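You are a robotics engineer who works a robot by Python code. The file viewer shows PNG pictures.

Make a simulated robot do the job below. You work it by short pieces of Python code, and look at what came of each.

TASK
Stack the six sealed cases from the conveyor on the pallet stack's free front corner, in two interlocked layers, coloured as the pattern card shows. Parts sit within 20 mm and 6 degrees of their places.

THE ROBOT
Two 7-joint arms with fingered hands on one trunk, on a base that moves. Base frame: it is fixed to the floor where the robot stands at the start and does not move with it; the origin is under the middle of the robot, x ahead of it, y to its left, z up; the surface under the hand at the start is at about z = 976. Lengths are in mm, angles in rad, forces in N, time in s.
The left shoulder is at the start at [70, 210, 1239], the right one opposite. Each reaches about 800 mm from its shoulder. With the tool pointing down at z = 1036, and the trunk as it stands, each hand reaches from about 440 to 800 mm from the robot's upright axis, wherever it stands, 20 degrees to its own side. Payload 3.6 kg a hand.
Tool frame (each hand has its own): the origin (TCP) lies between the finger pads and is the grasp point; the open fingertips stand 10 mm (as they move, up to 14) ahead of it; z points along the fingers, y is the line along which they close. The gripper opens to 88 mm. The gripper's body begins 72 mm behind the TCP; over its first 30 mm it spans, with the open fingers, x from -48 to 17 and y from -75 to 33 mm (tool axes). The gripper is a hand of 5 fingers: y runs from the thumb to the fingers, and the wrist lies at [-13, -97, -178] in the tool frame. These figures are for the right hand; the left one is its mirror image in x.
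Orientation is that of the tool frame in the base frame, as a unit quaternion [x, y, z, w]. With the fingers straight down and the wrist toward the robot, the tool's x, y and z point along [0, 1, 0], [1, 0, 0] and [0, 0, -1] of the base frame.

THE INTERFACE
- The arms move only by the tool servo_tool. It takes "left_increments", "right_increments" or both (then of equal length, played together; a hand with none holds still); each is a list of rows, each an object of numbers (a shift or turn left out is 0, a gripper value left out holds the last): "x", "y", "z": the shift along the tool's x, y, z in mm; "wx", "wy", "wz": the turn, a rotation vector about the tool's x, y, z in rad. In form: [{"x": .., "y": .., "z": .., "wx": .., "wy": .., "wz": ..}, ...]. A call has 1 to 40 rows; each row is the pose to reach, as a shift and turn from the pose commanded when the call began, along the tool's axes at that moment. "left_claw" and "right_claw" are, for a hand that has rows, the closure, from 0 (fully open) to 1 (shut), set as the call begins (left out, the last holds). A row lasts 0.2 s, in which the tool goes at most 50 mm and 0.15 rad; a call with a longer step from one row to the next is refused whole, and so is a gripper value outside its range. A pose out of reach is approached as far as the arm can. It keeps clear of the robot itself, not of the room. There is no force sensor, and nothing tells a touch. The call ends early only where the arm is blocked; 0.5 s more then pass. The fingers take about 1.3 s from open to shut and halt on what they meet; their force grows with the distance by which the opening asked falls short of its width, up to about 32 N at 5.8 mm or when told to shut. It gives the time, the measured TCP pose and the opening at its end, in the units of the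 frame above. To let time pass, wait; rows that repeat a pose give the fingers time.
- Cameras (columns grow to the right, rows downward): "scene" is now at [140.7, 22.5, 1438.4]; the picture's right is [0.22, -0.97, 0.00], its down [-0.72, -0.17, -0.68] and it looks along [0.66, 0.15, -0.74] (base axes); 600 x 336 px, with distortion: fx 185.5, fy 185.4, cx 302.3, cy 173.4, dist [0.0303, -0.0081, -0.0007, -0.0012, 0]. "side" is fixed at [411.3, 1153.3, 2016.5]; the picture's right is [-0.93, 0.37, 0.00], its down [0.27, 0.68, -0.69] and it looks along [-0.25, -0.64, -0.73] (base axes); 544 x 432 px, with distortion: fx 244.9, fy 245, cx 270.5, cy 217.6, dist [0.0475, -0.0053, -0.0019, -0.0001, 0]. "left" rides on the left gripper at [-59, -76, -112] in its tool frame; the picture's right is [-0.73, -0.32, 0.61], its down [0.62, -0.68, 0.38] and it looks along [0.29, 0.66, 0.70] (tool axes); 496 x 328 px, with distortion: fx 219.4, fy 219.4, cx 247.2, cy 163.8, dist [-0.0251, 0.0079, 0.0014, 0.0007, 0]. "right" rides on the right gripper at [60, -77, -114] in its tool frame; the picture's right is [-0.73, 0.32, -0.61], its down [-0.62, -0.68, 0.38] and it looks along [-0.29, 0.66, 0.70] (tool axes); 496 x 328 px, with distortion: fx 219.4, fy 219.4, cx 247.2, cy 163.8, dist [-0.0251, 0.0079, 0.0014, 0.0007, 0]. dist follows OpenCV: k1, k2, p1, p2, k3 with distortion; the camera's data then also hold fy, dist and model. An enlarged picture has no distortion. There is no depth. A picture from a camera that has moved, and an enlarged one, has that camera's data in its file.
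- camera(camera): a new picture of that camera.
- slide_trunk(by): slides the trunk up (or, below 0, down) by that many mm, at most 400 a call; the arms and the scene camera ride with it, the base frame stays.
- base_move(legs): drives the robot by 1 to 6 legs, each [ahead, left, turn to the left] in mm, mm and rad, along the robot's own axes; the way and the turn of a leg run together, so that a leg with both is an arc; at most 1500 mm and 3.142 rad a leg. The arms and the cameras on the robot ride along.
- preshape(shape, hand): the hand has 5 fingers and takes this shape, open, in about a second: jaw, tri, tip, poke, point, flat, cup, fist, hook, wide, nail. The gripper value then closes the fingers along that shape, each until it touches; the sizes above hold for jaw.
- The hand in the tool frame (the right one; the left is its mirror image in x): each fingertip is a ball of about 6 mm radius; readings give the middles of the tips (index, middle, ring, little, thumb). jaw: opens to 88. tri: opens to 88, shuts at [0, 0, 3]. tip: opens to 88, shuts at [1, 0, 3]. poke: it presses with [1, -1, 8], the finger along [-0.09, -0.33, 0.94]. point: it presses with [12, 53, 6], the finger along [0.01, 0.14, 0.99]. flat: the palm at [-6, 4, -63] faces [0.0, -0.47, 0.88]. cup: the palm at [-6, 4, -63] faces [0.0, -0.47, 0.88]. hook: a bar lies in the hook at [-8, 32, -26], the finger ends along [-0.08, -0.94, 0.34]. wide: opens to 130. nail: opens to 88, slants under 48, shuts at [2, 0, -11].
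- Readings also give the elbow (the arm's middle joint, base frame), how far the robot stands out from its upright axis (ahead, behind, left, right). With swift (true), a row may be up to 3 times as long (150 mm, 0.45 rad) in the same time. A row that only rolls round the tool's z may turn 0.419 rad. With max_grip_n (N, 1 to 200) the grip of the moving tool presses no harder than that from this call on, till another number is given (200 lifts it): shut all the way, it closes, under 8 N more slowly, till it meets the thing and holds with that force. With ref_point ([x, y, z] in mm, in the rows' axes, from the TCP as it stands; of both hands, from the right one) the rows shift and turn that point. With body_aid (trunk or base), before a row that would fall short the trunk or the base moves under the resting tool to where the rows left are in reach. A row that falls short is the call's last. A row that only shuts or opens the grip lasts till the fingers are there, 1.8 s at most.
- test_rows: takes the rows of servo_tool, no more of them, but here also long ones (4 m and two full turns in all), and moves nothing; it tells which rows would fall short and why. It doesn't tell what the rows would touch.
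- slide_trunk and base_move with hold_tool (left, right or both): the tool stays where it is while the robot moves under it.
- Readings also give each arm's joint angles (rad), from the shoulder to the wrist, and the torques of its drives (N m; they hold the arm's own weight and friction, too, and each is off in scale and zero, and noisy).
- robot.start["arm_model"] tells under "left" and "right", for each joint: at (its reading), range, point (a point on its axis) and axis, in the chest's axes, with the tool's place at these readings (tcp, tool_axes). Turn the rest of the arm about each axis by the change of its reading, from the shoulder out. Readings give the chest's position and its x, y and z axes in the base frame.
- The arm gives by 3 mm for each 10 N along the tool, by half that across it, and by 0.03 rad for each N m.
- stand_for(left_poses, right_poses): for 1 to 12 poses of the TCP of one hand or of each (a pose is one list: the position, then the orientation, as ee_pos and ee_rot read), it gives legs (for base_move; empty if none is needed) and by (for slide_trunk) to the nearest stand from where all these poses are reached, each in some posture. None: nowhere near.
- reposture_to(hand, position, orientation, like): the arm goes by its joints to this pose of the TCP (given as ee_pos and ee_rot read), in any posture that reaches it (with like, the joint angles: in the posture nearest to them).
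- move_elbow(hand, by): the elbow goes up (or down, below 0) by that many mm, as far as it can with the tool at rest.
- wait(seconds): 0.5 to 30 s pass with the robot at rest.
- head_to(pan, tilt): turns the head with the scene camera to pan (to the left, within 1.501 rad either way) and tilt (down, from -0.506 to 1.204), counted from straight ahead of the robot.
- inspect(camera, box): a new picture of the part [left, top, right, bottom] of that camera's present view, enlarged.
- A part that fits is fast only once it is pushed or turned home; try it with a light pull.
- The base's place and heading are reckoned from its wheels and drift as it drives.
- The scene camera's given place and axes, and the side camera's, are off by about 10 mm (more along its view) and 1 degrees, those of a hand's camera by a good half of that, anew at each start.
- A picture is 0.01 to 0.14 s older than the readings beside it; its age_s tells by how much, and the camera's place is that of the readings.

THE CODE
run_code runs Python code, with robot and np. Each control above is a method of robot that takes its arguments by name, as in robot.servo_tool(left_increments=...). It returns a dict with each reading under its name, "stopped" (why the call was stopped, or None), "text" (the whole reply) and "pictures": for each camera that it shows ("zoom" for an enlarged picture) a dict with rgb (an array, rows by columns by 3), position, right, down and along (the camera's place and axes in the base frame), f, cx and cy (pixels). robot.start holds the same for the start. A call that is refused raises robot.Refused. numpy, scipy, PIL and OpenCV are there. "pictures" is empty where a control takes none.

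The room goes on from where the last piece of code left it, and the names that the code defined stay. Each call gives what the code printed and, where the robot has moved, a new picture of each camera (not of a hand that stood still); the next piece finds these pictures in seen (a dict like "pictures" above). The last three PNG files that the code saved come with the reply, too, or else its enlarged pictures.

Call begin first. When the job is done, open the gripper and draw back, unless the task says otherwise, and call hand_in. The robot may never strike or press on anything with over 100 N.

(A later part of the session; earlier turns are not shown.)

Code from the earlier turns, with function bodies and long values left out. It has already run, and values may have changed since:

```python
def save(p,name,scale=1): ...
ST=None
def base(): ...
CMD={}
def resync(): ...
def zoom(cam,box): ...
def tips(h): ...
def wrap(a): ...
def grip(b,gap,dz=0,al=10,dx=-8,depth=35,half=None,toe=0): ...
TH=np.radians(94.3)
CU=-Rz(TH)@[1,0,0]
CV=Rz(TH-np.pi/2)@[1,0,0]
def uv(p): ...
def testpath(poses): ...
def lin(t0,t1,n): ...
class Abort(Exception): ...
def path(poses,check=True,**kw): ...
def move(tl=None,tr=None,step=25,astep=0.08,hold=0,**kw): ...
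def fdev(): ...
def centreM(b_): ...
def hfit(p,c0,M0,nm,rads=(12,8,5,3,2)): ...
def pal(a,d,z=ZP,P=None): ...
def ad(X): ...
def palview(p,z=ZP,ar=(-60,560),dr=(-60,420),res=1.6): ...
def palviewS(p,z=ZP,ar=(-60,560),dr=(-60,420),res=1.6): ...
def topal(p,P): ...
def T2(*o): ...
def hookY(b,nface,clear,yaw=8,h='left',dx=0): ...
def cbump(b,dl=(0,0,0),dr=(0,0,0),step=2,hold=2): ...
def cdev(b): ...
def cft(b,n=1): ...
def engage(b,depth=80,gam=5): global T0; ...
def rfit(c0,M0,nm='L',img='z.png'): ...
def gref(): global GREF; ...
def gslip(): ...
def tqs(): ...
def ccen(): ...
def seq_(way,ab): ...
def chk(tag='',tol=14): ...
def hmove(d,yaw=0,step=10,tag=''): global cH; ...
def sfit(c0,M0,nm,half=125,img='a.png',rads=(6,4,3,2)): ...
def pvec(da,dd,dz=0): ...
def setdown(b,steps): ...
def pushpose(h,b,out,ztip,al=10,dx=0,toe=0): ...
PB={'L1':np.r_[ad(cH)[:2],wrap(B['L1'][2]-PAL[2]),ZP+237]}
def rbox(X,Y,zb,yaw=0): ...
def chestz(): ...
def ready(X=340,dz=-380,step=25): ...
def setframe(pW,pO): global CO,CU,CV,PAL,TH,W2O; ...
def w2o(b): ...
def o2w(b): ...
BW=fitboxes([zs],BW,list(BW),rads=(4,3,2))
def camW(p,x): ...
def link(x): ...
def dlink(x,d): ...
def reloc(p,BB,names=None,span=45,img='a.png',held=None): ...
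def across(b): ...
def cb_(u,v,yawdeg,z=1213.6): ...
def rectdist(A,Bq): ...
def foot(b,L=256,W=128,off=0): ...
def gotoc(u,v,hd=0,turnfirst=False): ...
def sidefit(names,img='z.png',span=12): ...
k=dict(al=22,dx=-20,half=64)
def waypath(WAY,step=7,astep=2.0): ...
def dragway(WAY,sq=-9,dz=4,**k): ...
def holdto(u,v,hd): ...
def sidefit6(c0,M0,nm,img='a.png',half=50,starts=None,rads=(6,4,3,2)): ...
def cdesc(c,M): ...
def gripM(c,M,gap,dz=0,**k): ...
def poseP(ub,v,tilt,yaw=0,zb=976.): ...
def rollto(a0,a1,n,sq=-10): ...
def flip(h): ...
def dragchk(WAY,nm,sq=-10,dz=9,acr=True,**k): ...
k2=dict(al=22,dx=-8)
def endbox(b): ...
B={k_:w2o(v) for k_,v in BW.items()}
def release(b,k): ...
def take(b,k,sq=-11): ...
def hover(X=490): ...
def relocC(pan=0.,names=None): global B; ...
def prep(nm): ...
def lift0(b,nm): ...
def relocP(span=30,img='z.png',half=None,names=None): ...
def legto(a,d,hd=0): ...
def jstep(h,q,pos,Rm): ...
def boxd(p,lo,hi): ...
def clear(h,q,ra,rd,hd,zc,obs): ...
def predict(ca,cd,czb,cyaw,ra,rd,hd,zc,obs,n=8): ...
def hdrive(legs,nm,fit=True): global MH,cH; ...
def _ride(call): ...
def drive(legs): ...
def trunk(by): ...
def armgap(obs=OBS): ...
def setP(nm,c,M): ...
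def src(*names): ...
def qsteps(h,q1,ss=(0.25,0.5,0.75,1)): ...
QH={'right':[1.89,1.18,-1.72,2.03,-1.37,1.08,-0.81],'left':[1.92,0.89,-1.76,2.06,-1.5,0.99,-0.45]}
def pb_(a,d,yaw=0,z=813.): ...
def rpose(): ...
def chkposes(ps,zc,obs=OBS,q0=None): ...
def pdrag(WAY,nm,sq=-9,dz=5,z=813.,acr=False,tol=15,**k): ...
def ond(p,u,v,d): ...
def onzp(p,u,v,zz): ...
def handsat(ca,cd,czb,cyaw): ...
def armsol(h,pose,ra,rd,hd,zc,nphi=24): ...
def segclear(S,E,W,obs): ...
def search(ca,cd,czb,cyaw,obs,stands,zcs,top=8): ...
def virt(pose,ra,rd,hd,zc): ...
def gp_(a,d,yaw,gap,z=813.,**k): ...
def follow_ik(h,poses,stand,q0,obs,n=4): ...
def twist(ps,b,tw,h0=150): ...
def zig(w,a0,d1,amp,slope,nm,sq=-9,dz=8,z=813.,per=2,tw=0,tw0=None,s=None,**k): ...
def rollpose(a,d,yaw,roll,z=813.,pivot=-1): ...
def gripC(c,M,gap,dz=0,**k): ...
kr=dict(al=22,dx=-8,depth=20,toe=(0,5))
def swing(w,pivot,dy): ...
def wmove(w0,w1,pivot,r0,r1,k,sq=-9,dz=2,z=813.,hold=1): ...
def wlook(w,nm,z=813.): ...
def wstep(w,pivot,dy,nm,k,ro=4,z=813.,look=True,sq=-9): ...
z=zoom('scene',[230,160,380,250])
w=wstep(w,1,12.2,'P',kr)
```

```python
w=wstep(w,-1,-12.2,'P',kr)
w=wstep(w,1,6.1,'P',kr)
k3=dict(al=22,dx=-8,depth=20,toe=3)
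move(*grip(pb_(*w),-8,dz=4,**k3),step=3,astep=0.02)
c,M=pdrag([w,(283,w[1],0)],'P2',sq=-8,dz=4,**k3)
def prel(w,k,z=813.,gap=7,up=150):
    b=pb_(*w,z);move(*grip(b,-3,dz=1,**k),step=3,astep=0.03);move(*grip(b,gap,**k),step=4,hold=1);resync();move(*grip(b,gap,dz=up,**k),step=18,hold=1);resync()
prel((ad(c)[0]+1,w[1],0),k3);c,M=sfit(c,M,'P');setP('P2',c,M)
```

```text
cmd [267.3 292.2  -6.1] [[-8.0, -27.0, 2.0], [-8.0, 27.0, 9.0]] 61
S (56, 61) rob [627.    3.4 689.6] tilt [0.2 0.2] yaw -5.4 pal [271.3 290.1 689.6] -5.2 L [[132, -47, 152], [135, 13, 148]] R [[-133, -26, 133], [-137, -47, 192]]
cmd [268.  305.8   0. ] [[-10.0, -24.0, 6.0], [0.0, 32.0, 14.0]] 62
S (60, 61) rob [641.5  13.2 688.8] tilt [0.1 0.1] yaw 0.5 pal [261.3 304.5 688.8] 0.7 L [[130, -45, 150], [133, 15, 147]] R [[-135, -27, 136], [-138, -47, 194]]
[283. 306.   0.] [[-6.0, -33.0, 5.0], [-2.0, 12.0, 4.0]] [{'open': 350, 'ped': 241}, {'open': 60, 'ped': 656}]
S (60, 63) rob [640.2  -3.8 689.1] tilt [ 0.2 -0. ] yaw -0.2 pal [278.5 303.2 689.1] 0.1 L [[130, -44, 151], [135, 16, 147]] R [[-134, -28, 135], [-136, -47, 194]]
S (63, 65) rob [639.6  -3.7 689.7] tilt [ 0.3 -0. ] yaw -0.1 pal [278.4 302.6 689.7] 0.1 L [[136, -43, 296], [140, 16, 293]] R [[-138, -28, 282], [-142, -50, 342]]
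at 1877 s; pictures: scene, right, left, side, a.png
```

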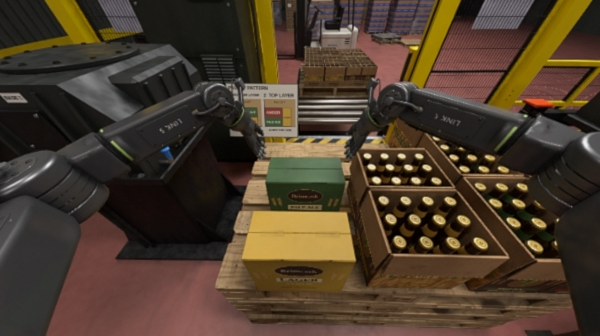

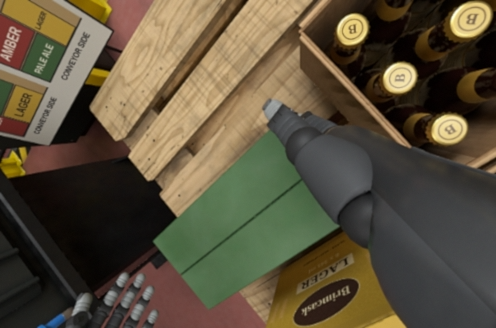

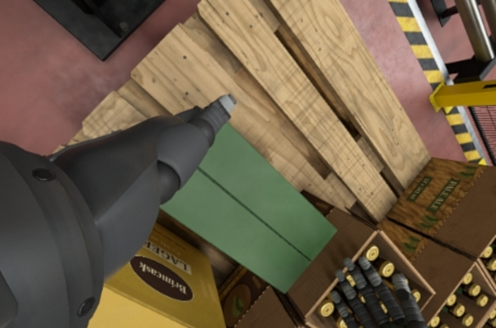

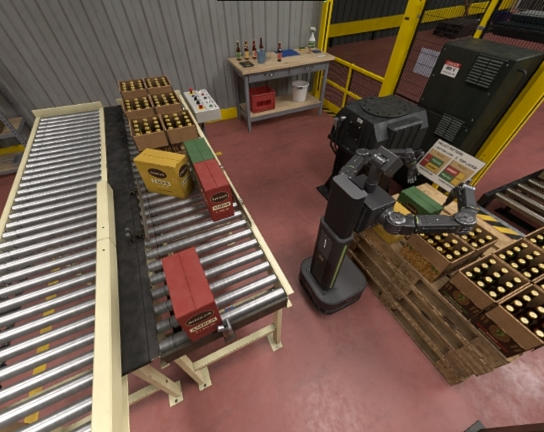

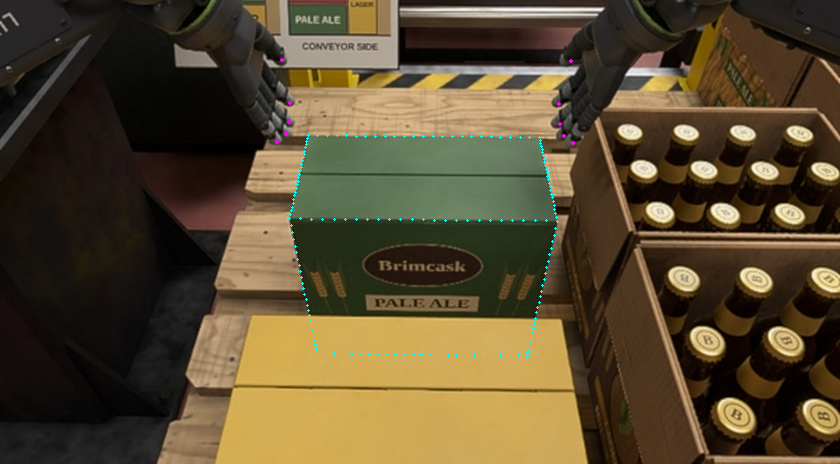

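```python
move(*grip(pb_(272,140,0),12,dz=150,**k3),step=22,hold=1)
drive([legto(275,-385,0)]);relocP();print(rpose())
c,M,wm=wlook((265,63,0),'L');w=(wm[0],wm[1],0)
def ptake(w,k,z=813.,gap=10,sq=-9,up=150):
    b=pb_(*w,z);move(*grip(b,gap,dz=up,**k),step=22,hold=1);resync();move(*grip(b,gap,**k),step=14,hold=2);f=fdev();print('down',f,armgap())
    if np.abs(f).max()>14: raise Abort('touch on the way down')
    resync();move(*grip(b,sq,**k),step=4,hold=2);print('squeeze',fdev())
ptake(w,k3)
w=wstep(w,1,5.85,'L',kr)
w=wstep(w,-1,-11.7,'L',kr)
```

```text
base [-402.8  356.7] -169.42
reloc (65, 77) [-1.   0.4 -0.1]
(np.float64(276.7249236803937), np.float64(-388.3016749173433), np.float64(0.09819236826464062))
S (76, 79) rob [452.6  11.3 689.4] tilt [ 0.1 -0.2] yaw 0.0 pal [264.7  64.3 689.4] 0.1 L [[135, -69, 295], [139, -10, 291]] R [[-149, -52, 281], [-153, -75, 341]]
down [[3.0, -0.0, -2.0], [4.0, 0.0, -2.0]] [{'open': 377, 'ped': 352}, {'open': 56, 'ped': 713}]
squeeze [[-1.0, -18.0, 1.0], [-1.0, 26.0, 3.0]]
cmd [264.   77.3   5.8] [[-2.0, -27.0, 12.0], [-7.0, 27.0, 7.0]] 62
S (75, 80) rob [466.4  12.5 689.7] tilt [0.2 0. ] yaw 6.0 pal [263.3  78.  689.7] 6.1 L [[133, -40, 149], [133, 20, 147]] R [[-134, -25, 135], [-134, -49, 198]]
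cmd [264.  103.4  -5.8] [[-5.0, -25.0, 9.0], [-4.0, 27.0, 6.0]] 62
S (80, 83) rob [491.9   9.  689.8] tilt [0.2 0.2] yaw -6.1 pal [267.  103.5 689.8] -6.0 L [[133, -39, 150], [132, 20, 146]] R [[-134, -27, 134], [-137, -47, 193]]
at 1903 s; pictures: scene, right, left, side, z.png, a.png
```

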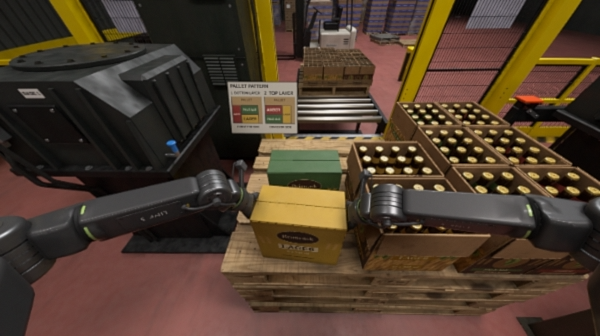

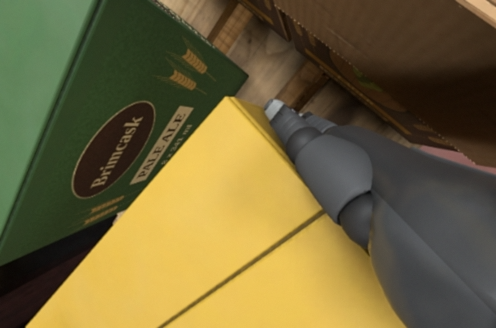

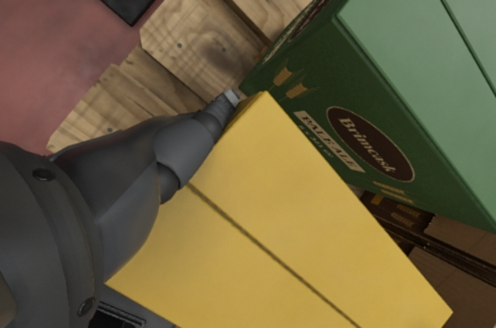

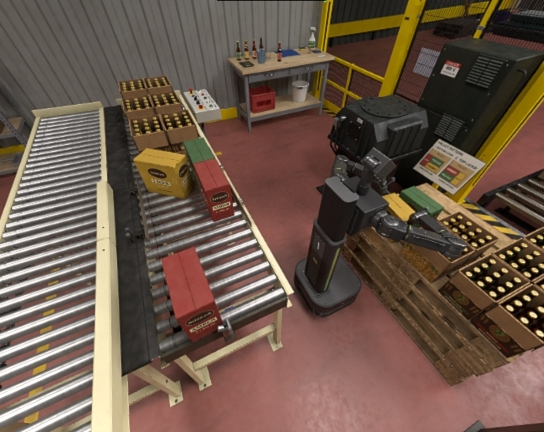

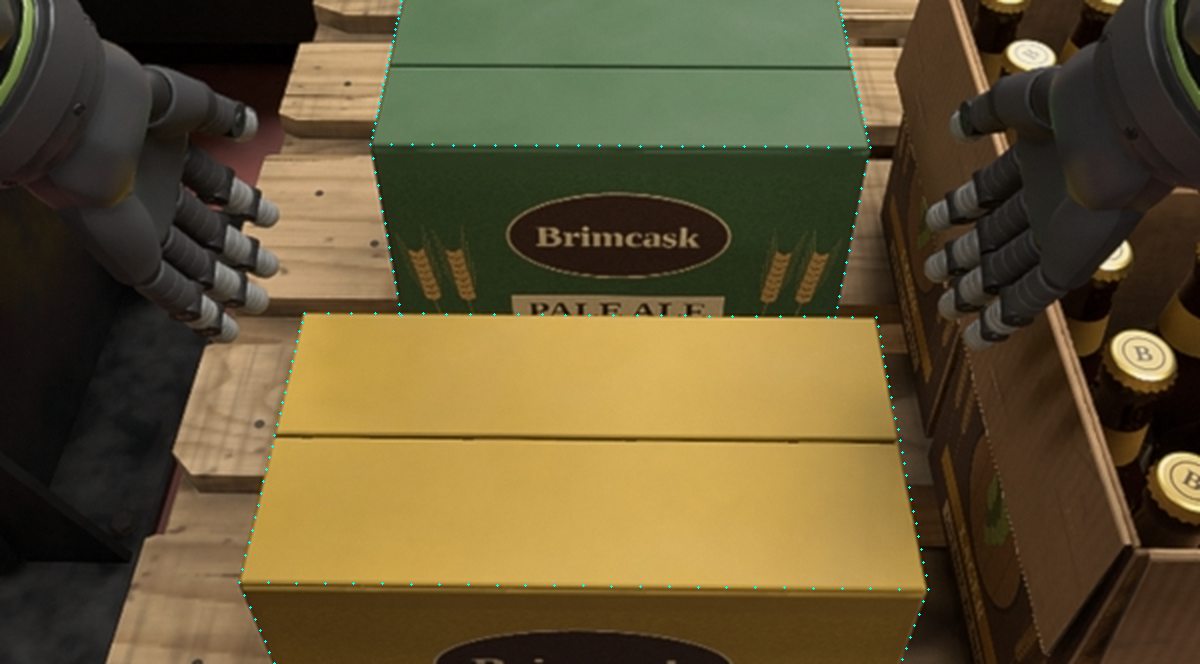

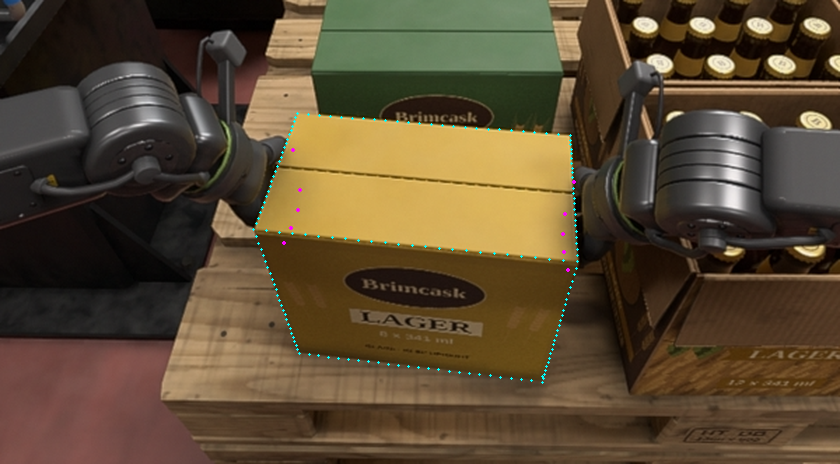

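```python
w=wstep(w,1,11.7,'L',kr)
w=wstep(w,-1,-11.7,'L',kr)
w=wstep(w,1,5.85,'L',kr)
move(*grip(pb_(*w),-8,dz=4,**k3),step=3,astep=0.02)
c,M=pdrag([w,(283,w[1],0)],'L1',sq=-8,dz=4,**k3)
prel((ad(c)[0]+1,w[1],0),k3);c,M=sfit(c,M,'L');setP('L1',c,M)
trunk(380);resync();relocP();print(PB,rpose(),chestz())
```

```text
cmd [264.  129.5   5.8] [[-5.0, -26.0, 6.0], [-3.0, 27.0, 9.0]] 63
S (78, 80) rob [518.7  16.8 689.9] tilt [0.1 0. ] yaw 6.0 pal [258.3 130.4 689.9] 6.2 L [[130, -41, 150], [132, 19, 147]] R [[-135, -26, 137], [-138, -45, 195]]
cmd [264.  155.6  -5.8] [[-10.0, -31.0, 8.0], [-6.0, 26.0, 6.0]] 62
S (80, 82) rob [543.8   8.9 689.9] tilt [0.2 0.1] yaw -5.0 pal [266.9 155.5 689.9] -4.9 L [[131, -43, 151], [133, 15, 149]] R [[-133, -27, 133], [-137, -46, 192]]
cmd [264.7 168.7   0. ] [[-9.0, -27.0, 9.0], [-4.0, 28.0, 11.0]] 63
S (77, 83) rob [556.2  18.3 690.3] tilt [ 0.  -0.1] yaw 0.3 pal [256.7 167.8 690.3] 0.4 L [[129, -42, 149], [130, 17, 146]] R [[-136, -25, 133], [-136, -50, 196]]
[283. 169.   0.] [[-6.0, -37.0, 7.0], [-2.0, 8.0, 1.0]] [{'open': 350, 'ped': 303}, {'open': 61, 'ped': 679}]
S (77, 82) rob [554.8  -0.5 690.1] tilt [ 0.1 -0. ] yaw 0.1 pal [276.3 166.4 690.1] 0.2 L [[131, -43, 150], [132, 16, 146]] R [[-133, -28, 135], [-135, -50, 195]]
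S (77, 81) rob [555.   -1.  689.9] tilt [0.1 0.1] yaw 0.1 pal [276.8 166.7 689.9] 0.2 L [[137, -39, 297], [139, 19, 295]] R [[-137, -26, 281], [-142, -48, 342]]
reloc (95, 100) [-1.4 -0.3  0. ]
{'L1': array([276.79, 166.65,  -3.14, 813.  ]), 'P2': array([278.4 , 302.61,  -3.14, 813.  ])} (np.float64(276.44184499435795), np.float64(-386.88293674431304), np.float64(0.077612534393966)) 1401.1
at 1942 s; pictures: scene, right, left, side, a.png, z.png
```

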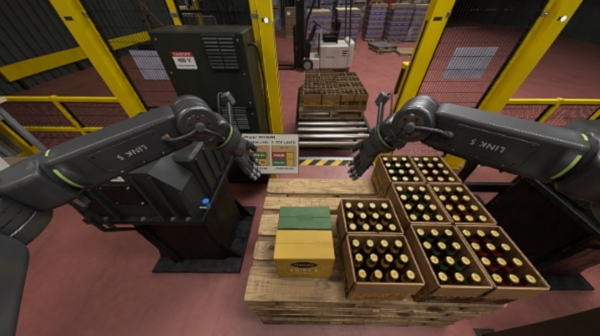

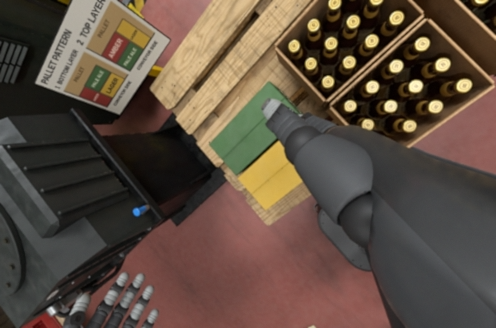

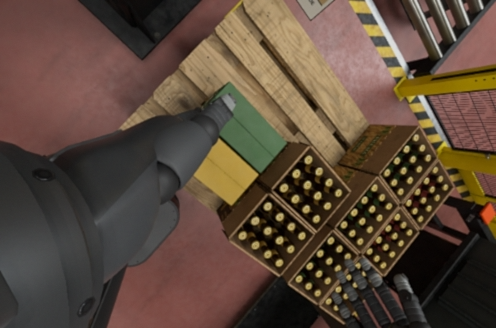

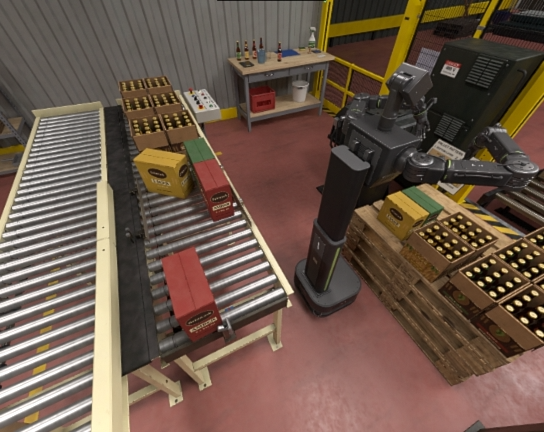

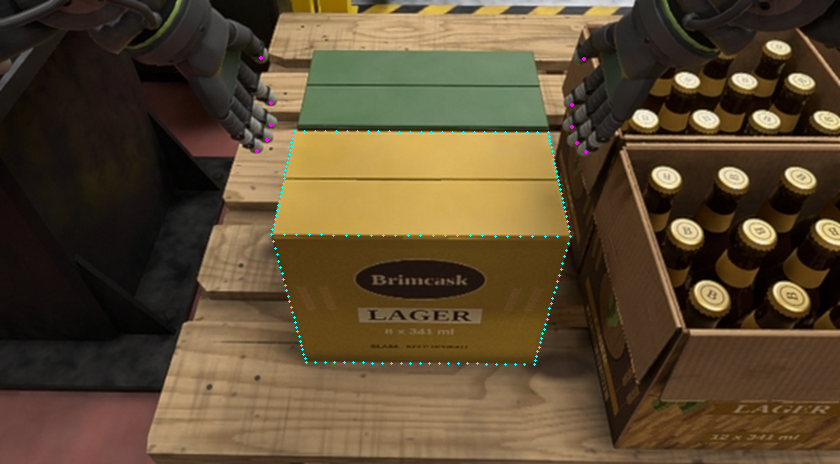

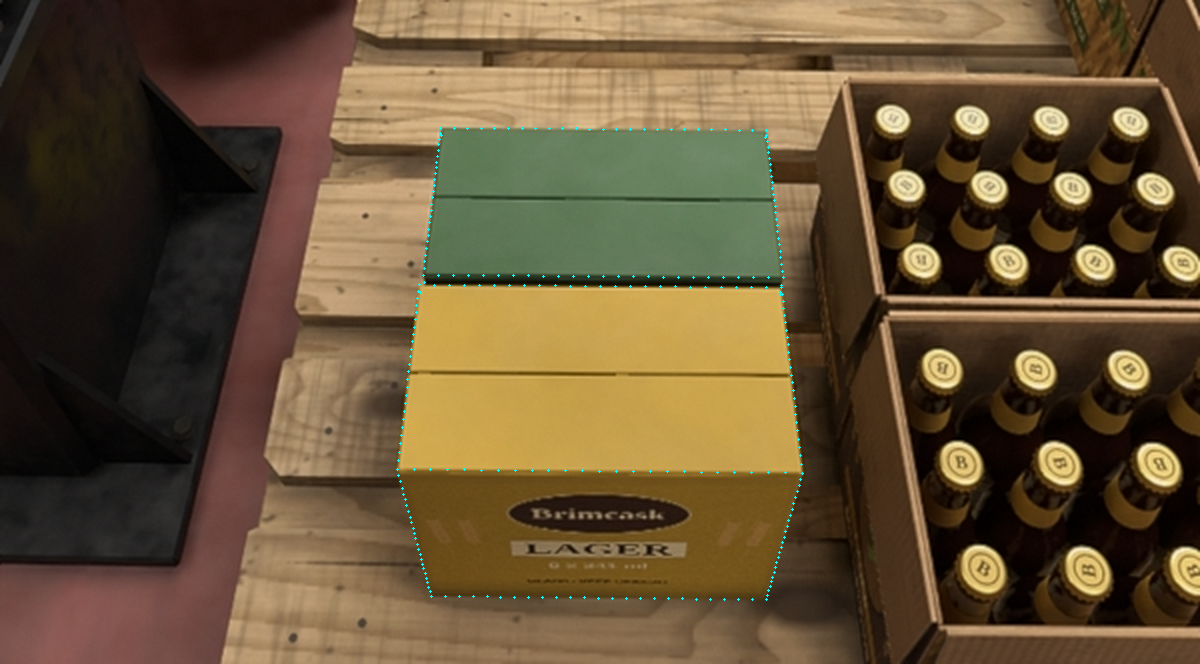

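```python
for D_ in (BW,B):
    for n_ in ('P2','L1'): D_.pop(n_,None)
B={k_:w2o(v) for k_,v in BW.items()}
print({k_:(uv(v).round(0),round(np.degrees(wrap(v[2]-TH)),1)) for k_,v in B.items()})
print('robot uv',uv(base()[:2]).round(0),np.degrees(wrap(base()[2]-TH+np.pi/2)).round(1),'TH dir',CU,CV,np.degrees(TH), k,k2)
OBC={'P1':([597,-70,976],[853,58,1214]),'L2':([608,70,976],[872,360,1214])}
for stand in ((60,-470,-45,1400),(120,-470,-45,1400),(150,-450,-55,1400),(200,-450,-40,1400)):
    print(stand)
    for i,h in enumerate(('left','right')):
        kk=dict(al=22,dx=-60,half=64,z=1213.6)
        follow_ik(h,[gp_(470,-5,-90,14,dz=160,**kk)[i],gp_(470,-5,-90,14,**kk)[i],gp_(370,0,-90,-9,**kk)[i]],stand,QH[h],OBC,n=6)
```

```text
{'A1': (array([470.,  -5.]), np.float64(-0.2)), 'P1': (array([725.,  -6.]), np.float64(-0.2)), 'A2': (array([-70., 252.]), np.float64(0.1)), 'L2': (array([740., 216.]), np.float64(-131.4))}
robot uv [  70. -675.] 179.8 TH dir [ 0.19 -0.98  0.  ] [0.98 0.19 0.  ] 100.7987674454216 {'al': 22, 'dx': -20, 'half': 64} {'al': 22, 'dx': -8}
(60, -470, -45, 1400)
l [1.68, 0.43, -1.54, 0.84, -1.01, 1.51, -2.02] mg -0.1 err 0 {'P1': 310, 'L2': 310} [92.0, 1.0, 1433.0] [350.0, 135.0, 1469.0]
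l [1.41, 0.41, -1.58, 0.8, -1.05, 1.29, -2.18] mg -0.05 err 0 {'P1': 223, 'L2': 222} [96.0, -2.0, 1355.0] [350.0, 135.0, 1309.0]
l [1.4, 0.82, -1.61, 1.39, -1.1, 1.17, -2.02] mg 0.16 err 0 {'P1': 312, 'L2': 318} [-24.0, 30.0, 1362.0] [250.0, 117.0, 1309.0]
r [1.91, 0.23, -1.76, 1.68, -1.82, 1.31, 0.63] mg 0.11 err 0 {'P1': 309, 'L2': 369} [493.0, -399.0, 1497.0] [350.0, -145.0, 1469.0]
r [1.65, 0.18, -1.95, 1.66, -2.14, 1.14, 0.83] mg 0.14 err 0 {'P1': 221, 'L2': 296} [495.0, -377.0, 1413.0] [350.0, -145.0, 1309.0]
r [1.61, -0.08, -1.91, 1.57, -2.12, 1.26, 0.95] mg 0.15 err 0 {'P1': 275, 'L2': 357} [436.0, -322.0, 1404.0] [250.0, -117.0, 1309.0]
(120, -470, -45, 1400)
l [1.69, 0.68, -1.56, 1.17, -0.99, 1.46, -1.94] mg -0.05 err 0 {'P1': 310, 'L2': 310} [81.0, 25.0, 1433.0] [350.0, 135.0, 1469.0]
l [1.42, 0.66, -1.62, 1.14, -1.05, 1.22, -2.1] mg -0.0 err 0 {'P1': 223, 'L2': 222} [85.0, 24.0, 1361.0] [350.0, 135.0, 1309.0]
l [1.41, 1.01, -1.64, 1.57, -1.1, 1.15, -2.05] mg 0.21 err 0 {'P1': 312, 'L2': 318} [-22.0, 29.0, 1370.0] [250.0, 117.0, 1309.0]
r [1.93, 0.12, -1.73, 1.72, -1.81, 1.37, 0.78] mg 0.05 err 0 {'P1': 305, 'L2': 369} [529.0, -374.0, 1504.0] [350.0, -145.0, 1469.0]
r [1.66, 0.06, -1.96, 1.7, -2.14, 1.21, 0.97] mg 0.07 err 0 {'P1': 215, 'L2': 296} [529.0, -349.0, 1418.0] [350.0, -145.0, 1309.0]
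r [1.62, -0.22, -1.91, 1.54, -2.1, 1.31, 1.05] mg 0.1 err 0 {'P1': 259, 'L2': 348} [458.0, -298.0, 1406.0] [250.0, -117.0, 1309.0]
(150, -450, -55, 1400)
l [1.77, 1.1, -1.63, 1.57, -0.99, 1.39, -1.81] mg 0.02 err 0 {'P1': 310, 'L2': 310} [68.0, 65.0, 1432.0] [350.0, 135.0, 1469.0]
l [1.48, 1.08, -1.74, 1.55, -1.05, 1.08, -2.0] mg 0.07 err 0 {'P1': 223, 'L2': 222} [75.0, 67.0, 1381.0] [350.0, 135.0, 1309.0]
l [1.47, 1.41, -1.76, 1.86, -1.1, 1.06, -2.02] mg 0.34 err 0 {'P1': 312, 'L2': 318} [-23.0, 47.0, 1388.0] [250.0, 117.0, 1309.0]
r [1.95, -0.09, -1.68, 1.66, -1.79, 1.35, 0.77] mg 0.07 err 0 {'P1': 306, 'L2': 369} [525.0, -376.0, 1508.0] [350.0, -145.0, 1469.0]
r [1.68, -0.17, -1.96, 1.64, -2.1, 1.18, 0.97] mg 0.1 err 0 {'P1': 216, 'L2': 296} [525.0, -350.0, 1423.0] [350.0, -145.0, 1309.0]
r [1.64, -0.45, -1.92, 1.47, -2.06, 1.28, 1.04] mg -0.05 err 0 {'P1': 265, 'L2': 351} [452.0, -304.0, 1410.0] [250.0, -117.0, 1309.0]
(200, -450, -40, 1400)
l [1.71, 0.82, -1.57, 1.46, -0.97, 1.43, -1.89] mg -0.02 err 0 {'P1': 310, 'L2': 310} [75.0, 42.0, 1433.0] [350.0, 135.0, 1469.0]
l [1.44, 0.8, -1.66, 1.43, -1.08, 1.17, -2.06] mg 0.03 err 0 {'P1': 223, 'L2': 222} [79.0, 42.0, 1367.0] [350.0, 135.0, 1309.0]
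l [1.43, 1.13, -1.68, 1.76, -1.11, 1.14, -2.07] mg 0.26 err 0 {'P1': 312, 'L2': 318} [-19.0, 25.0, 1376.0] [250.0, 117.0, 1309.0]
r [1.97, 0.08, -1.7, 1.88, -1.78, 1.49, 1.04] mg -0.07 err 0 {'P1': 292, 'L2': 367} [585.0, -313.0, 1516.0] [350.0, -145.0, 1469.0]
r [1.7, -0.01, -1.98, 1.86, -2.12, 1.34, 1.24] mg -0.05 err 0 {'P1': 195, 'L2': 291} [579.0, -282.0, 1429.0] [350.0, -145.0, 1309.0]
r [1.65, -0.32, -1.91, 1.62, -2.06, 1.43, 1.27] mg -0.01 err 0 {'P1': 222, 'L2': 318} [495.0, -240.0, 1412.0] [250.0, -117.0, 1309.0]
at 1942 s; pictures: none, as the robot has not moved
```

```python
kx=dict(al=40,dx=-65,half=64)
for stand in ((130,-460,-50,1400),):
    print(stand)
    for i,h in enumerate(('left','right')):
        follow_ik(h,[gp_(470,-5,-90,20,z=1213.6,dz=140,**kx)[i],gp_(470,-5,-90,14,z=1213.6,**kx)[i],gp_(380,0,-90,-9,z=1213.6,**kx)[i]],stand,QH[h],OBC,n=6)
hover(470);resync()
drive([[-60,0,0]]);drive([[0,0,np.radians(130)]])
print(uv(base()[:2]).round(0),np.degrees(wrap(base()[2]-TH+np.pi/2)).round(1))
relocC(pan=0.3);print(uv(base()[:2]).round(0),np.degrees(wrap(base()[2]-TH+np.pi/2)).round(1))
```

```text
(130, -460, -50, 1400)
l [1.59, 1.02, -1.53, 1.51, -0.93, 1.12, -2.08] mg 0.29 err 0 {'P1': 314, 'L2': 314} [30.0, 50.0, 1406.0] [308.0, 141.0, 1424.0]
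l [1.32, 0.98, -1.58, 1.46, -0.93, 0.89, -2.3] mg 0.34 err 0 {'P1': 255, 'L2': 256} [38.0, 47.0, 1353.0] [308.0, 135.0, 1284.0]
l [1.28, 1.28, -1.59, 1.75, -0.93, 0.85, -2.33] mg 0.53 err 0 {'P1': 337, 'L2': 344} [-50.0, 33.0, 1367.0] [218.0, 117.0, 1284.0]
r [1.87, -0.07, -1.75, 1.74, -2.07, 1.59, 0.81] mg -0.17 err 0 {'P1': 300, 'L2': 375} [510.0, -354.0, 1485.0] [308.0, -151.0, 1424.0]
r [1.63, -0.16, -1.99, 1.64, -2.31, 1.46, 0.97] mg -0.15 err 0 {'P1': 233, 'L2': 322} [499.0, -330.0, 1405.0] [308.0, -145.0, 1284.0]
r [1.57, -0.42, -1.95, 1.44, -2.26, 1.55, 0.98] mg -0.14 err 0 {'P1': 269, 'L2': 362} [428.0, -292.0, 1390.0] [218.0, -117.0, 1284.0]
base [-341.7  371.1] -169.6
base [-344.4  365.5] -41.88
[  72. -616.] -52.7
reloc (109, 138) [-4.9 10.  -4.6]
[  83. -620.] -50.0
at 1953 s; pictures: scene, right, left, side, a.png
```

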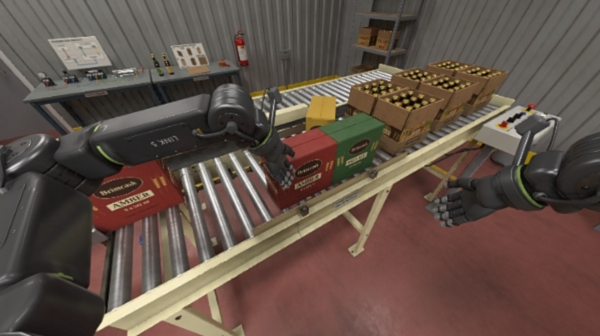

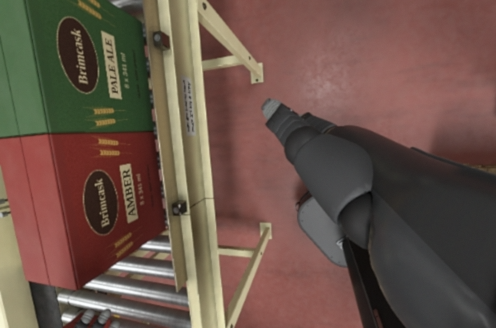

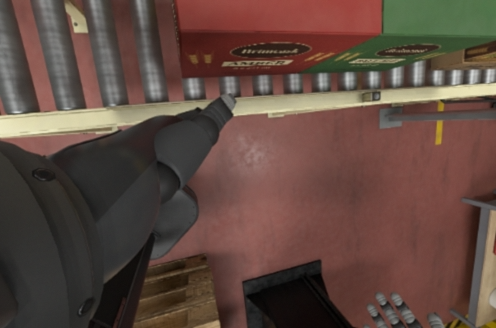

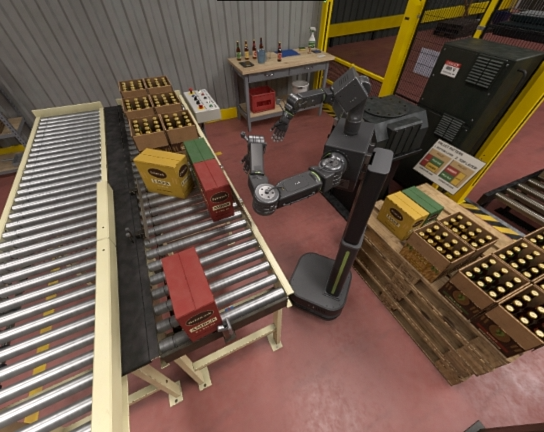

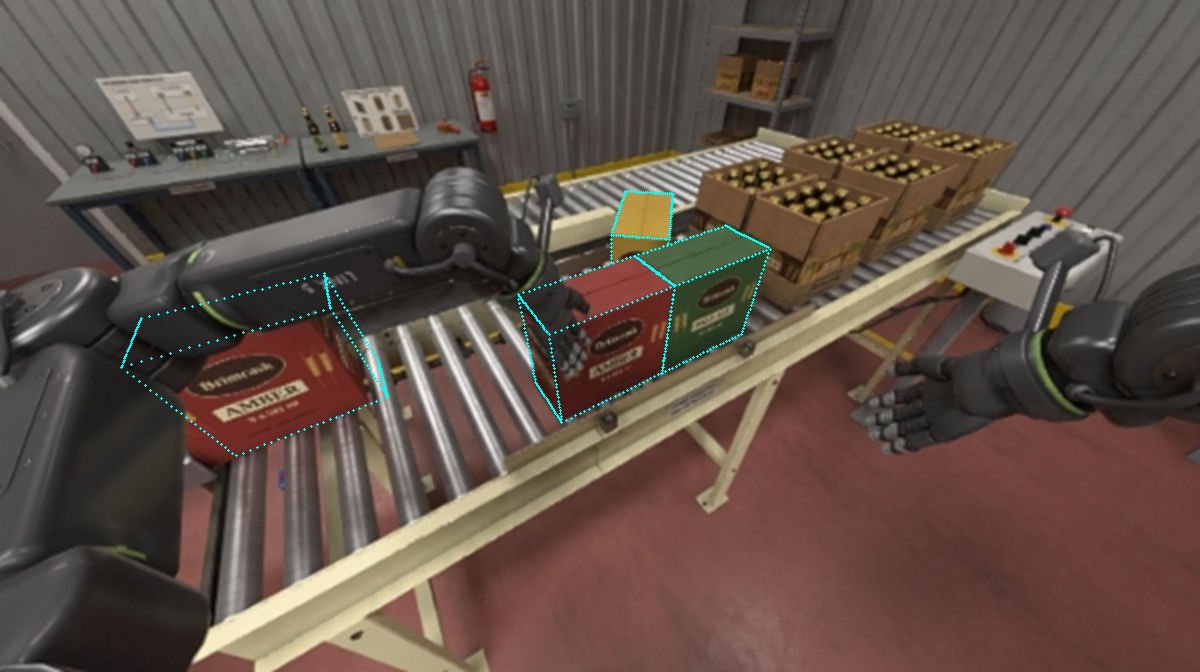

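```python
def gx(b,gap,dz=0): return [grip(b,gap,dz=dz,al=38,dx=-62,half=64)[0],grip(b,gap,dz=dz,al=8,dx=-35,half=64)[1]]
vb=lambda u,v,y=-90: np.array([u,v,np.pi+np.radians(y),1213.6])
for stand in ((110,-470,-50,1400),):
    print(stand)
    for i,h in enumerate(('left','right')):
        follow_ik(h,[gx(vb(470,-5),20,140)[i],gx(vb(470,-5),14)[i],gx(vb(385,0),-9)[i],gx(vb(385,0),20,140)[i]],stand,ST[h+'_joint angles'],OBC,n=6)
sidefit(['A2','A1'])
print({k_:(uv(v).round(0),round(np.degrees(wrap(v[2]-TH)),1)) for k_,v in B.items()})
```

```text
(110, -470, -50, 1400)
l [1.37, 0.89, -1.17, 1.37, -1.13, 1.3, -2.0] mg 0.11 err 0 {'P1': 311, 'L2': 310} [46.0, 39.0, 1370.0] [315.0, 141.0, 1427.0]
l [1.12, 0.87, -1.22, 1.33, -1.16, 1.08, -2.2] mg 0.16 err 0 {'P1': 249, 'L2': 250} [44.0, 28.0, 1315.0] [315.0, 135.0, 1287.0]
l [1.01, 1.15, -1.2, 1.65, -1.11, 1.0, -2.2] mg 0.35 err 0 {'P1': 327, 'L2': 333} [-44.0, 24.0, 1331.0] [230.0, 117.0, 1287.0]
l [1.28, 1.15, -1.1, 1.59, -1.05, 1.31, -2.04] mg 0.1 err 0 {'P1': 381, 'L2': 382} [-35.0, 33.0, 1372.0] [230.0, 146.0, 1427.0]
r [1.8, 0.16, -1.65, 1.61, -1.71, 1.23, 0.61] mg 0.18 err 0 {'P1': 267, 'L2': 333} [541.0, -412.0, 1468.0] [409.0, -151.0, 1459.0]
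r [1.57, 0.11, -1.83, 1.57, -1.96, 1.04, 0.7] mg 0.21 err 0 {'P1': 176, 'L2': 259} [538.0, -397.0, 1394.0] [409.0, -145.0, 1319.0]
r [1.56, -0.11, -1.82, 1.48, -1.99, 1.11, 0.84] mg 0.29 err 0 {'P1': 230, 'L2': 304} [489.0, -348.0, 1389.0] [324.0, -117.0, 1319.0]
r [1.79, -0.01, -1.6, 1.65, -1.76, 1.31, 0.81] mg 0.1 err 0 {'P1': 307, 'L2': 381} [507.0, -374.0, 1467.0] [324.0, -146.0, 1459.0]
A2 (60, 69) [-70. 254.] 1.8
A1 (68, 79) [470.  -5.] -0.6
{'A1': (array([470.,  -5.]), np.float64(-0.6)), 'P1': (array([725.,  -6.]), np.float64(-0.2)), 'A2': (array([-70., 254.]), np.float64(1.8)), 'L2': (array([740., 216.]), np.float64(-131.4))}
at 1953 s; pictures: z.png
```

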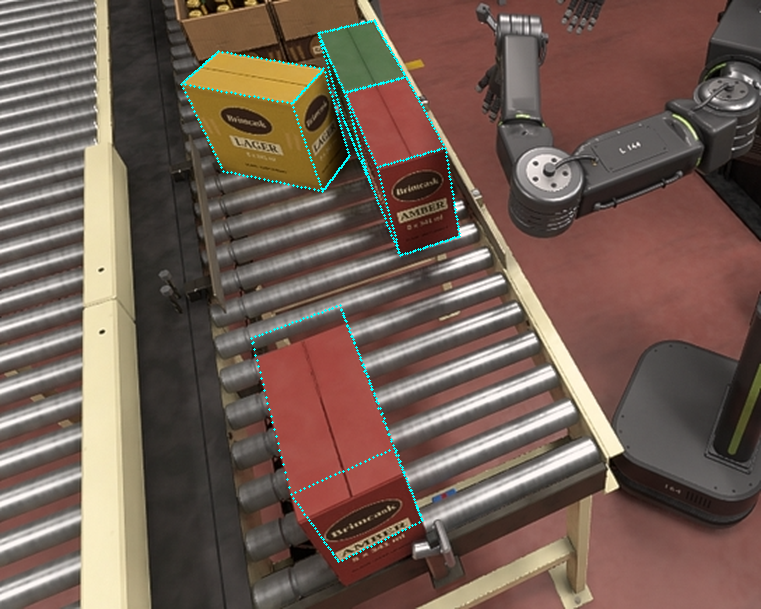

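```python
BW['A2']=o2w(cb_(-108,252,0));sidefit(['A2'])
c,M,sc=sidefit6(*centreM(B['A2']),'A');print(sc,*cdesc(c,M))
```

```text
A2 (93, 102) [-106.  253.] 1.7
(65, 75) uv [-116.  252.] z 1105.0 up(u,v) [ 1.1 -0.3] yaw 1.9
at 1953 s; pictures: z.png, a.png
```

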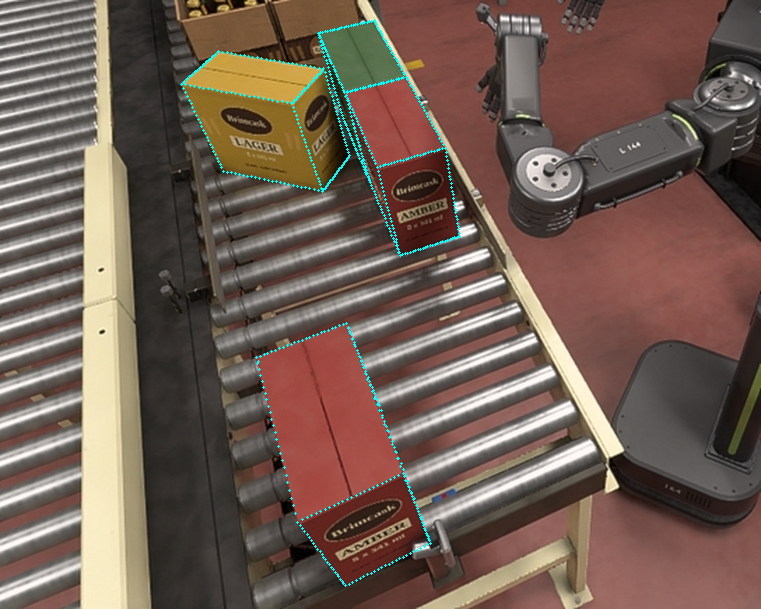

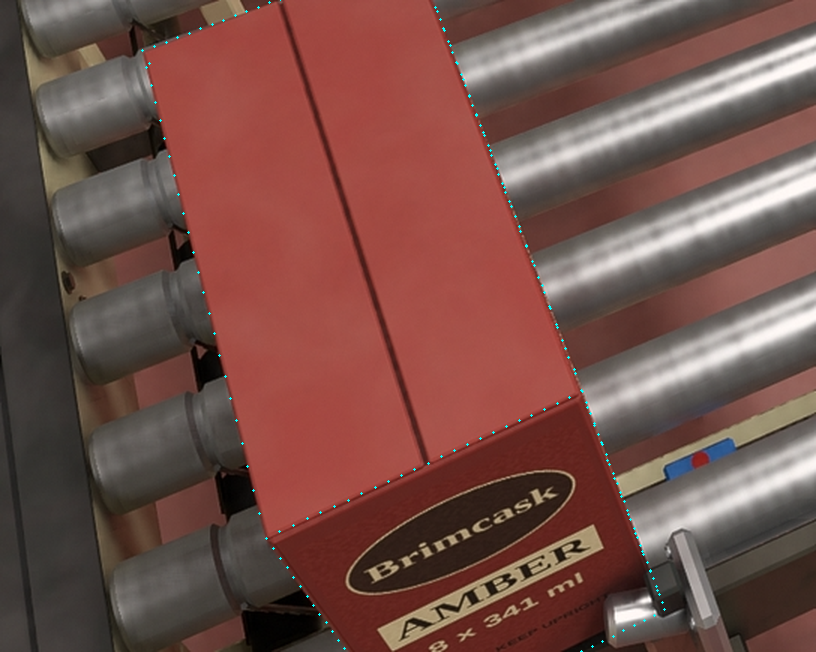

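```python
gotoc(110,-470,-50);relocC(pan=0.4);print(uv(base()[:2]).round(0),np.degrees(wrap(base()[2]-TH+np.pi/2)).round(1),tips('left')[:,2].min(),tips('right')[:,2].min())
b=across(endbox(B['A1']));b[2]-=np.pi;print(np.degrees(wrap(b[2]-TH)))
t=gx(b,22,140);print([uv(x[0]).round(0) for x in t]);print(testpath(lin([CMD['left'],CMD['right']],t,12)+[gx(b,14)]))
```

```text
base [-189.3  359.5] -42.11
reloc (156, 179) [ 3.2 -3.5  0.9]
[ 106. -467.] -50.8 1246.1828383787542 1245.6153894275883
-90.64544765319053
[array([429.,  32.]), array([444., -41.])]
every row is in reach
at 1957 s; pictures: scene, right, left, side, a.png
```

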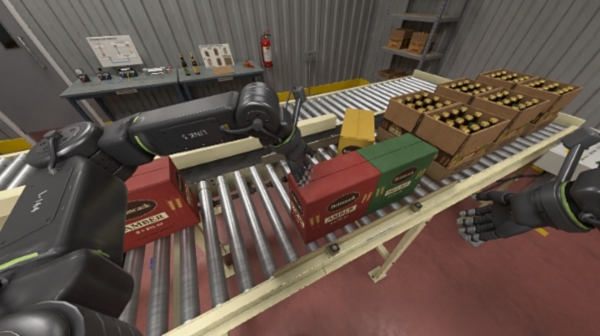

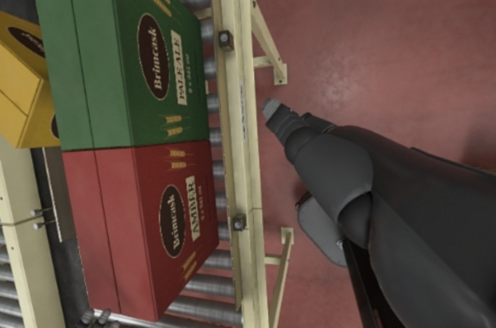

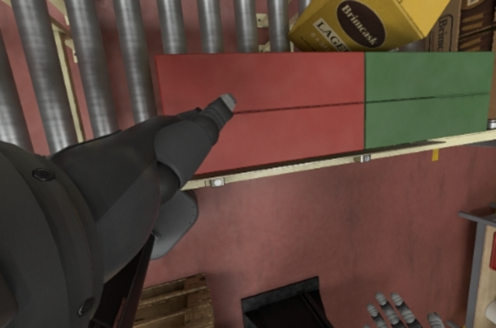

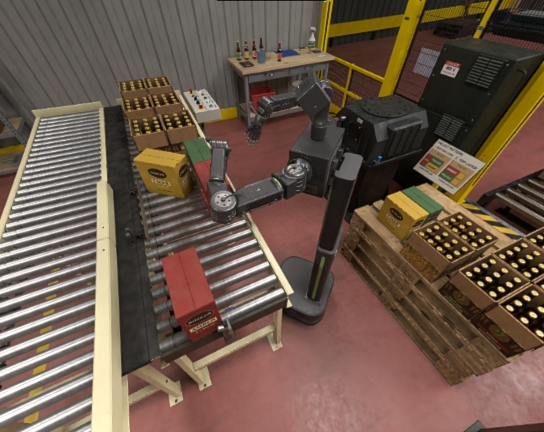

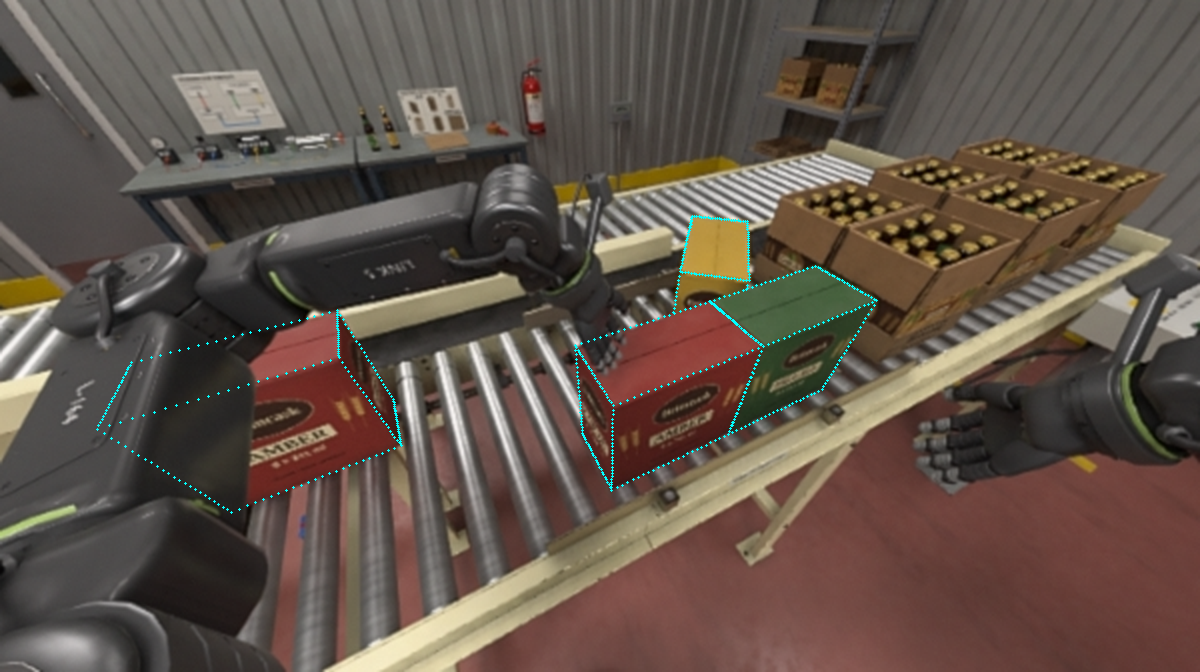

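```python
vw=lambda u,v,y=0: cb_(u,v,y-90)
move(*gx(b,24,145),step=22,astep=0.07,hold=1);resync();move(*gx(b,16),step=14,hold=2);print(fdev());resync()
move(*gx(b,-8),step=4,hold=2);print(fdev())
u0,v0=uv(b)
ps=[gx(vw(*w_),-8,4) for w_ in waypath([(u0,v0,-0.5),(425,0,0)],5)];path(ps+ps[-1:]*2);print(fdev())
c,M,sc=sidefit6(*centreM(cb_(428,0,0)),'A');print(sc,*cdesc(c,M))
```

```text
[[-1.0, 1.0, 1.0], [0.0, -3.0, 3.0]]
[[-5.0, -7.0, -4.0], [9.0, 27.0, 1.0]]
[[-10.0, -9.0, 1.0], [6.0, 22.0, 7.0]]
(54, 58) uv [431.   1.] z 1090.0 up(u,v) [-0.1 -0.2] yaw 1.3
at 1969 s; pictures: scene, right, left, side, a.png
```

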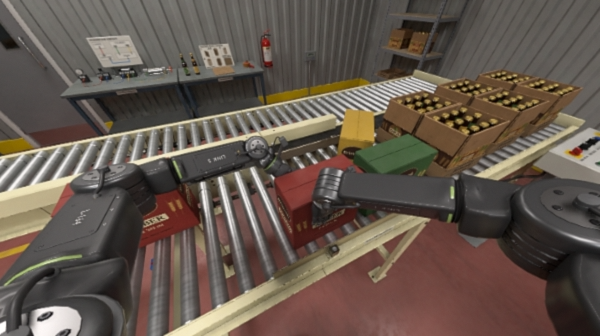

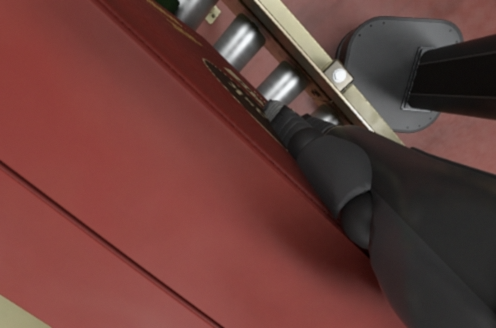

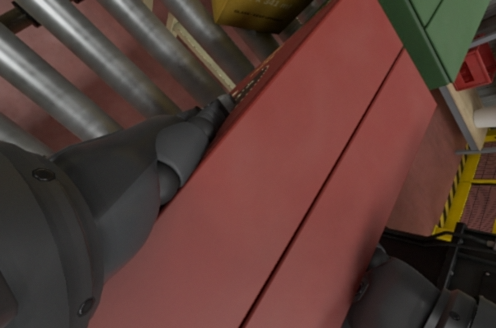

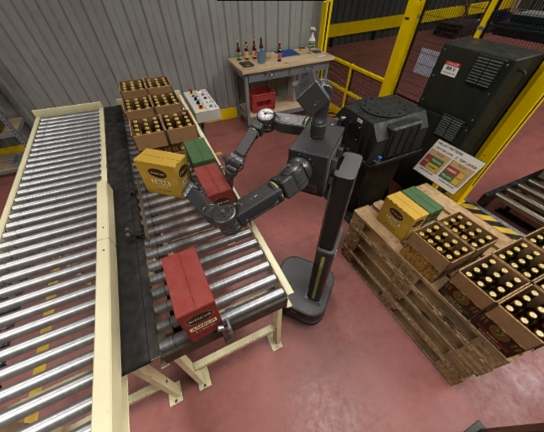

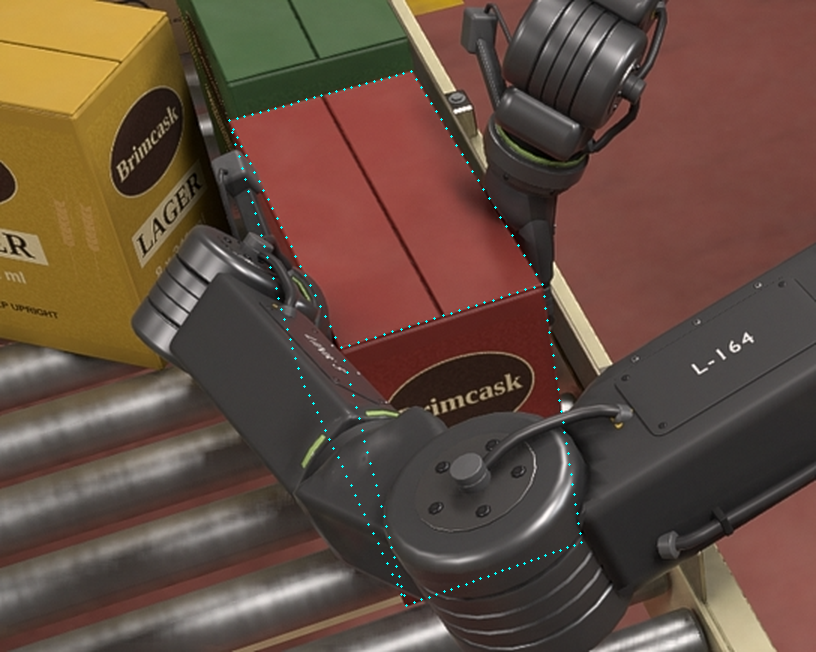

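```python
ps=[gx(vw(*w_),-8,4) for w_ in waypath([(425,0,0),(380,0,0)],5)];path(ps+ps[-1:]*2);print(fdev())
b=vw(383,1,0);move(*gx(b,-2,2),step=3);move(*gx(b,14),step=5,hold=1);resync();move(*gx(b,18,145),step=20,hold=1);resync()
hover(470);resync()
BW['A1']=o2w(cb_(385,0,0));sidefit(['A1','P1'])
gotoc(200,-480,0);relocC();print(uv(base()[:2]).round(0),np.degrees(wrap(base()[2]-TH+np.pi/2)).round(1),ST['left_joint angles'],ST['right_joint angles'],chestz())
```

```text
[[-13.0, -12.0, -5.0], [-6.0, 20.0, -1.0]]
A1 (53, 70) [389.   5.] 2.3
P1 (47, 58) [726.  -6.] -0.8
base [-186.5  263.5] 8.02
reloc (155, 187) [-0.7 -1.2 -1.5]
[ 200. -478.] 0.2 [1.527, 1.059, -1.297, 2.147, -1.576, 1.216, -0.564] [1.899, 1.103, -1.735, 2.159, -1.477, 1.03, -0.583] 1406.0
at 1987 s; pictures: scene, right, left, side, z.png, a.png
```

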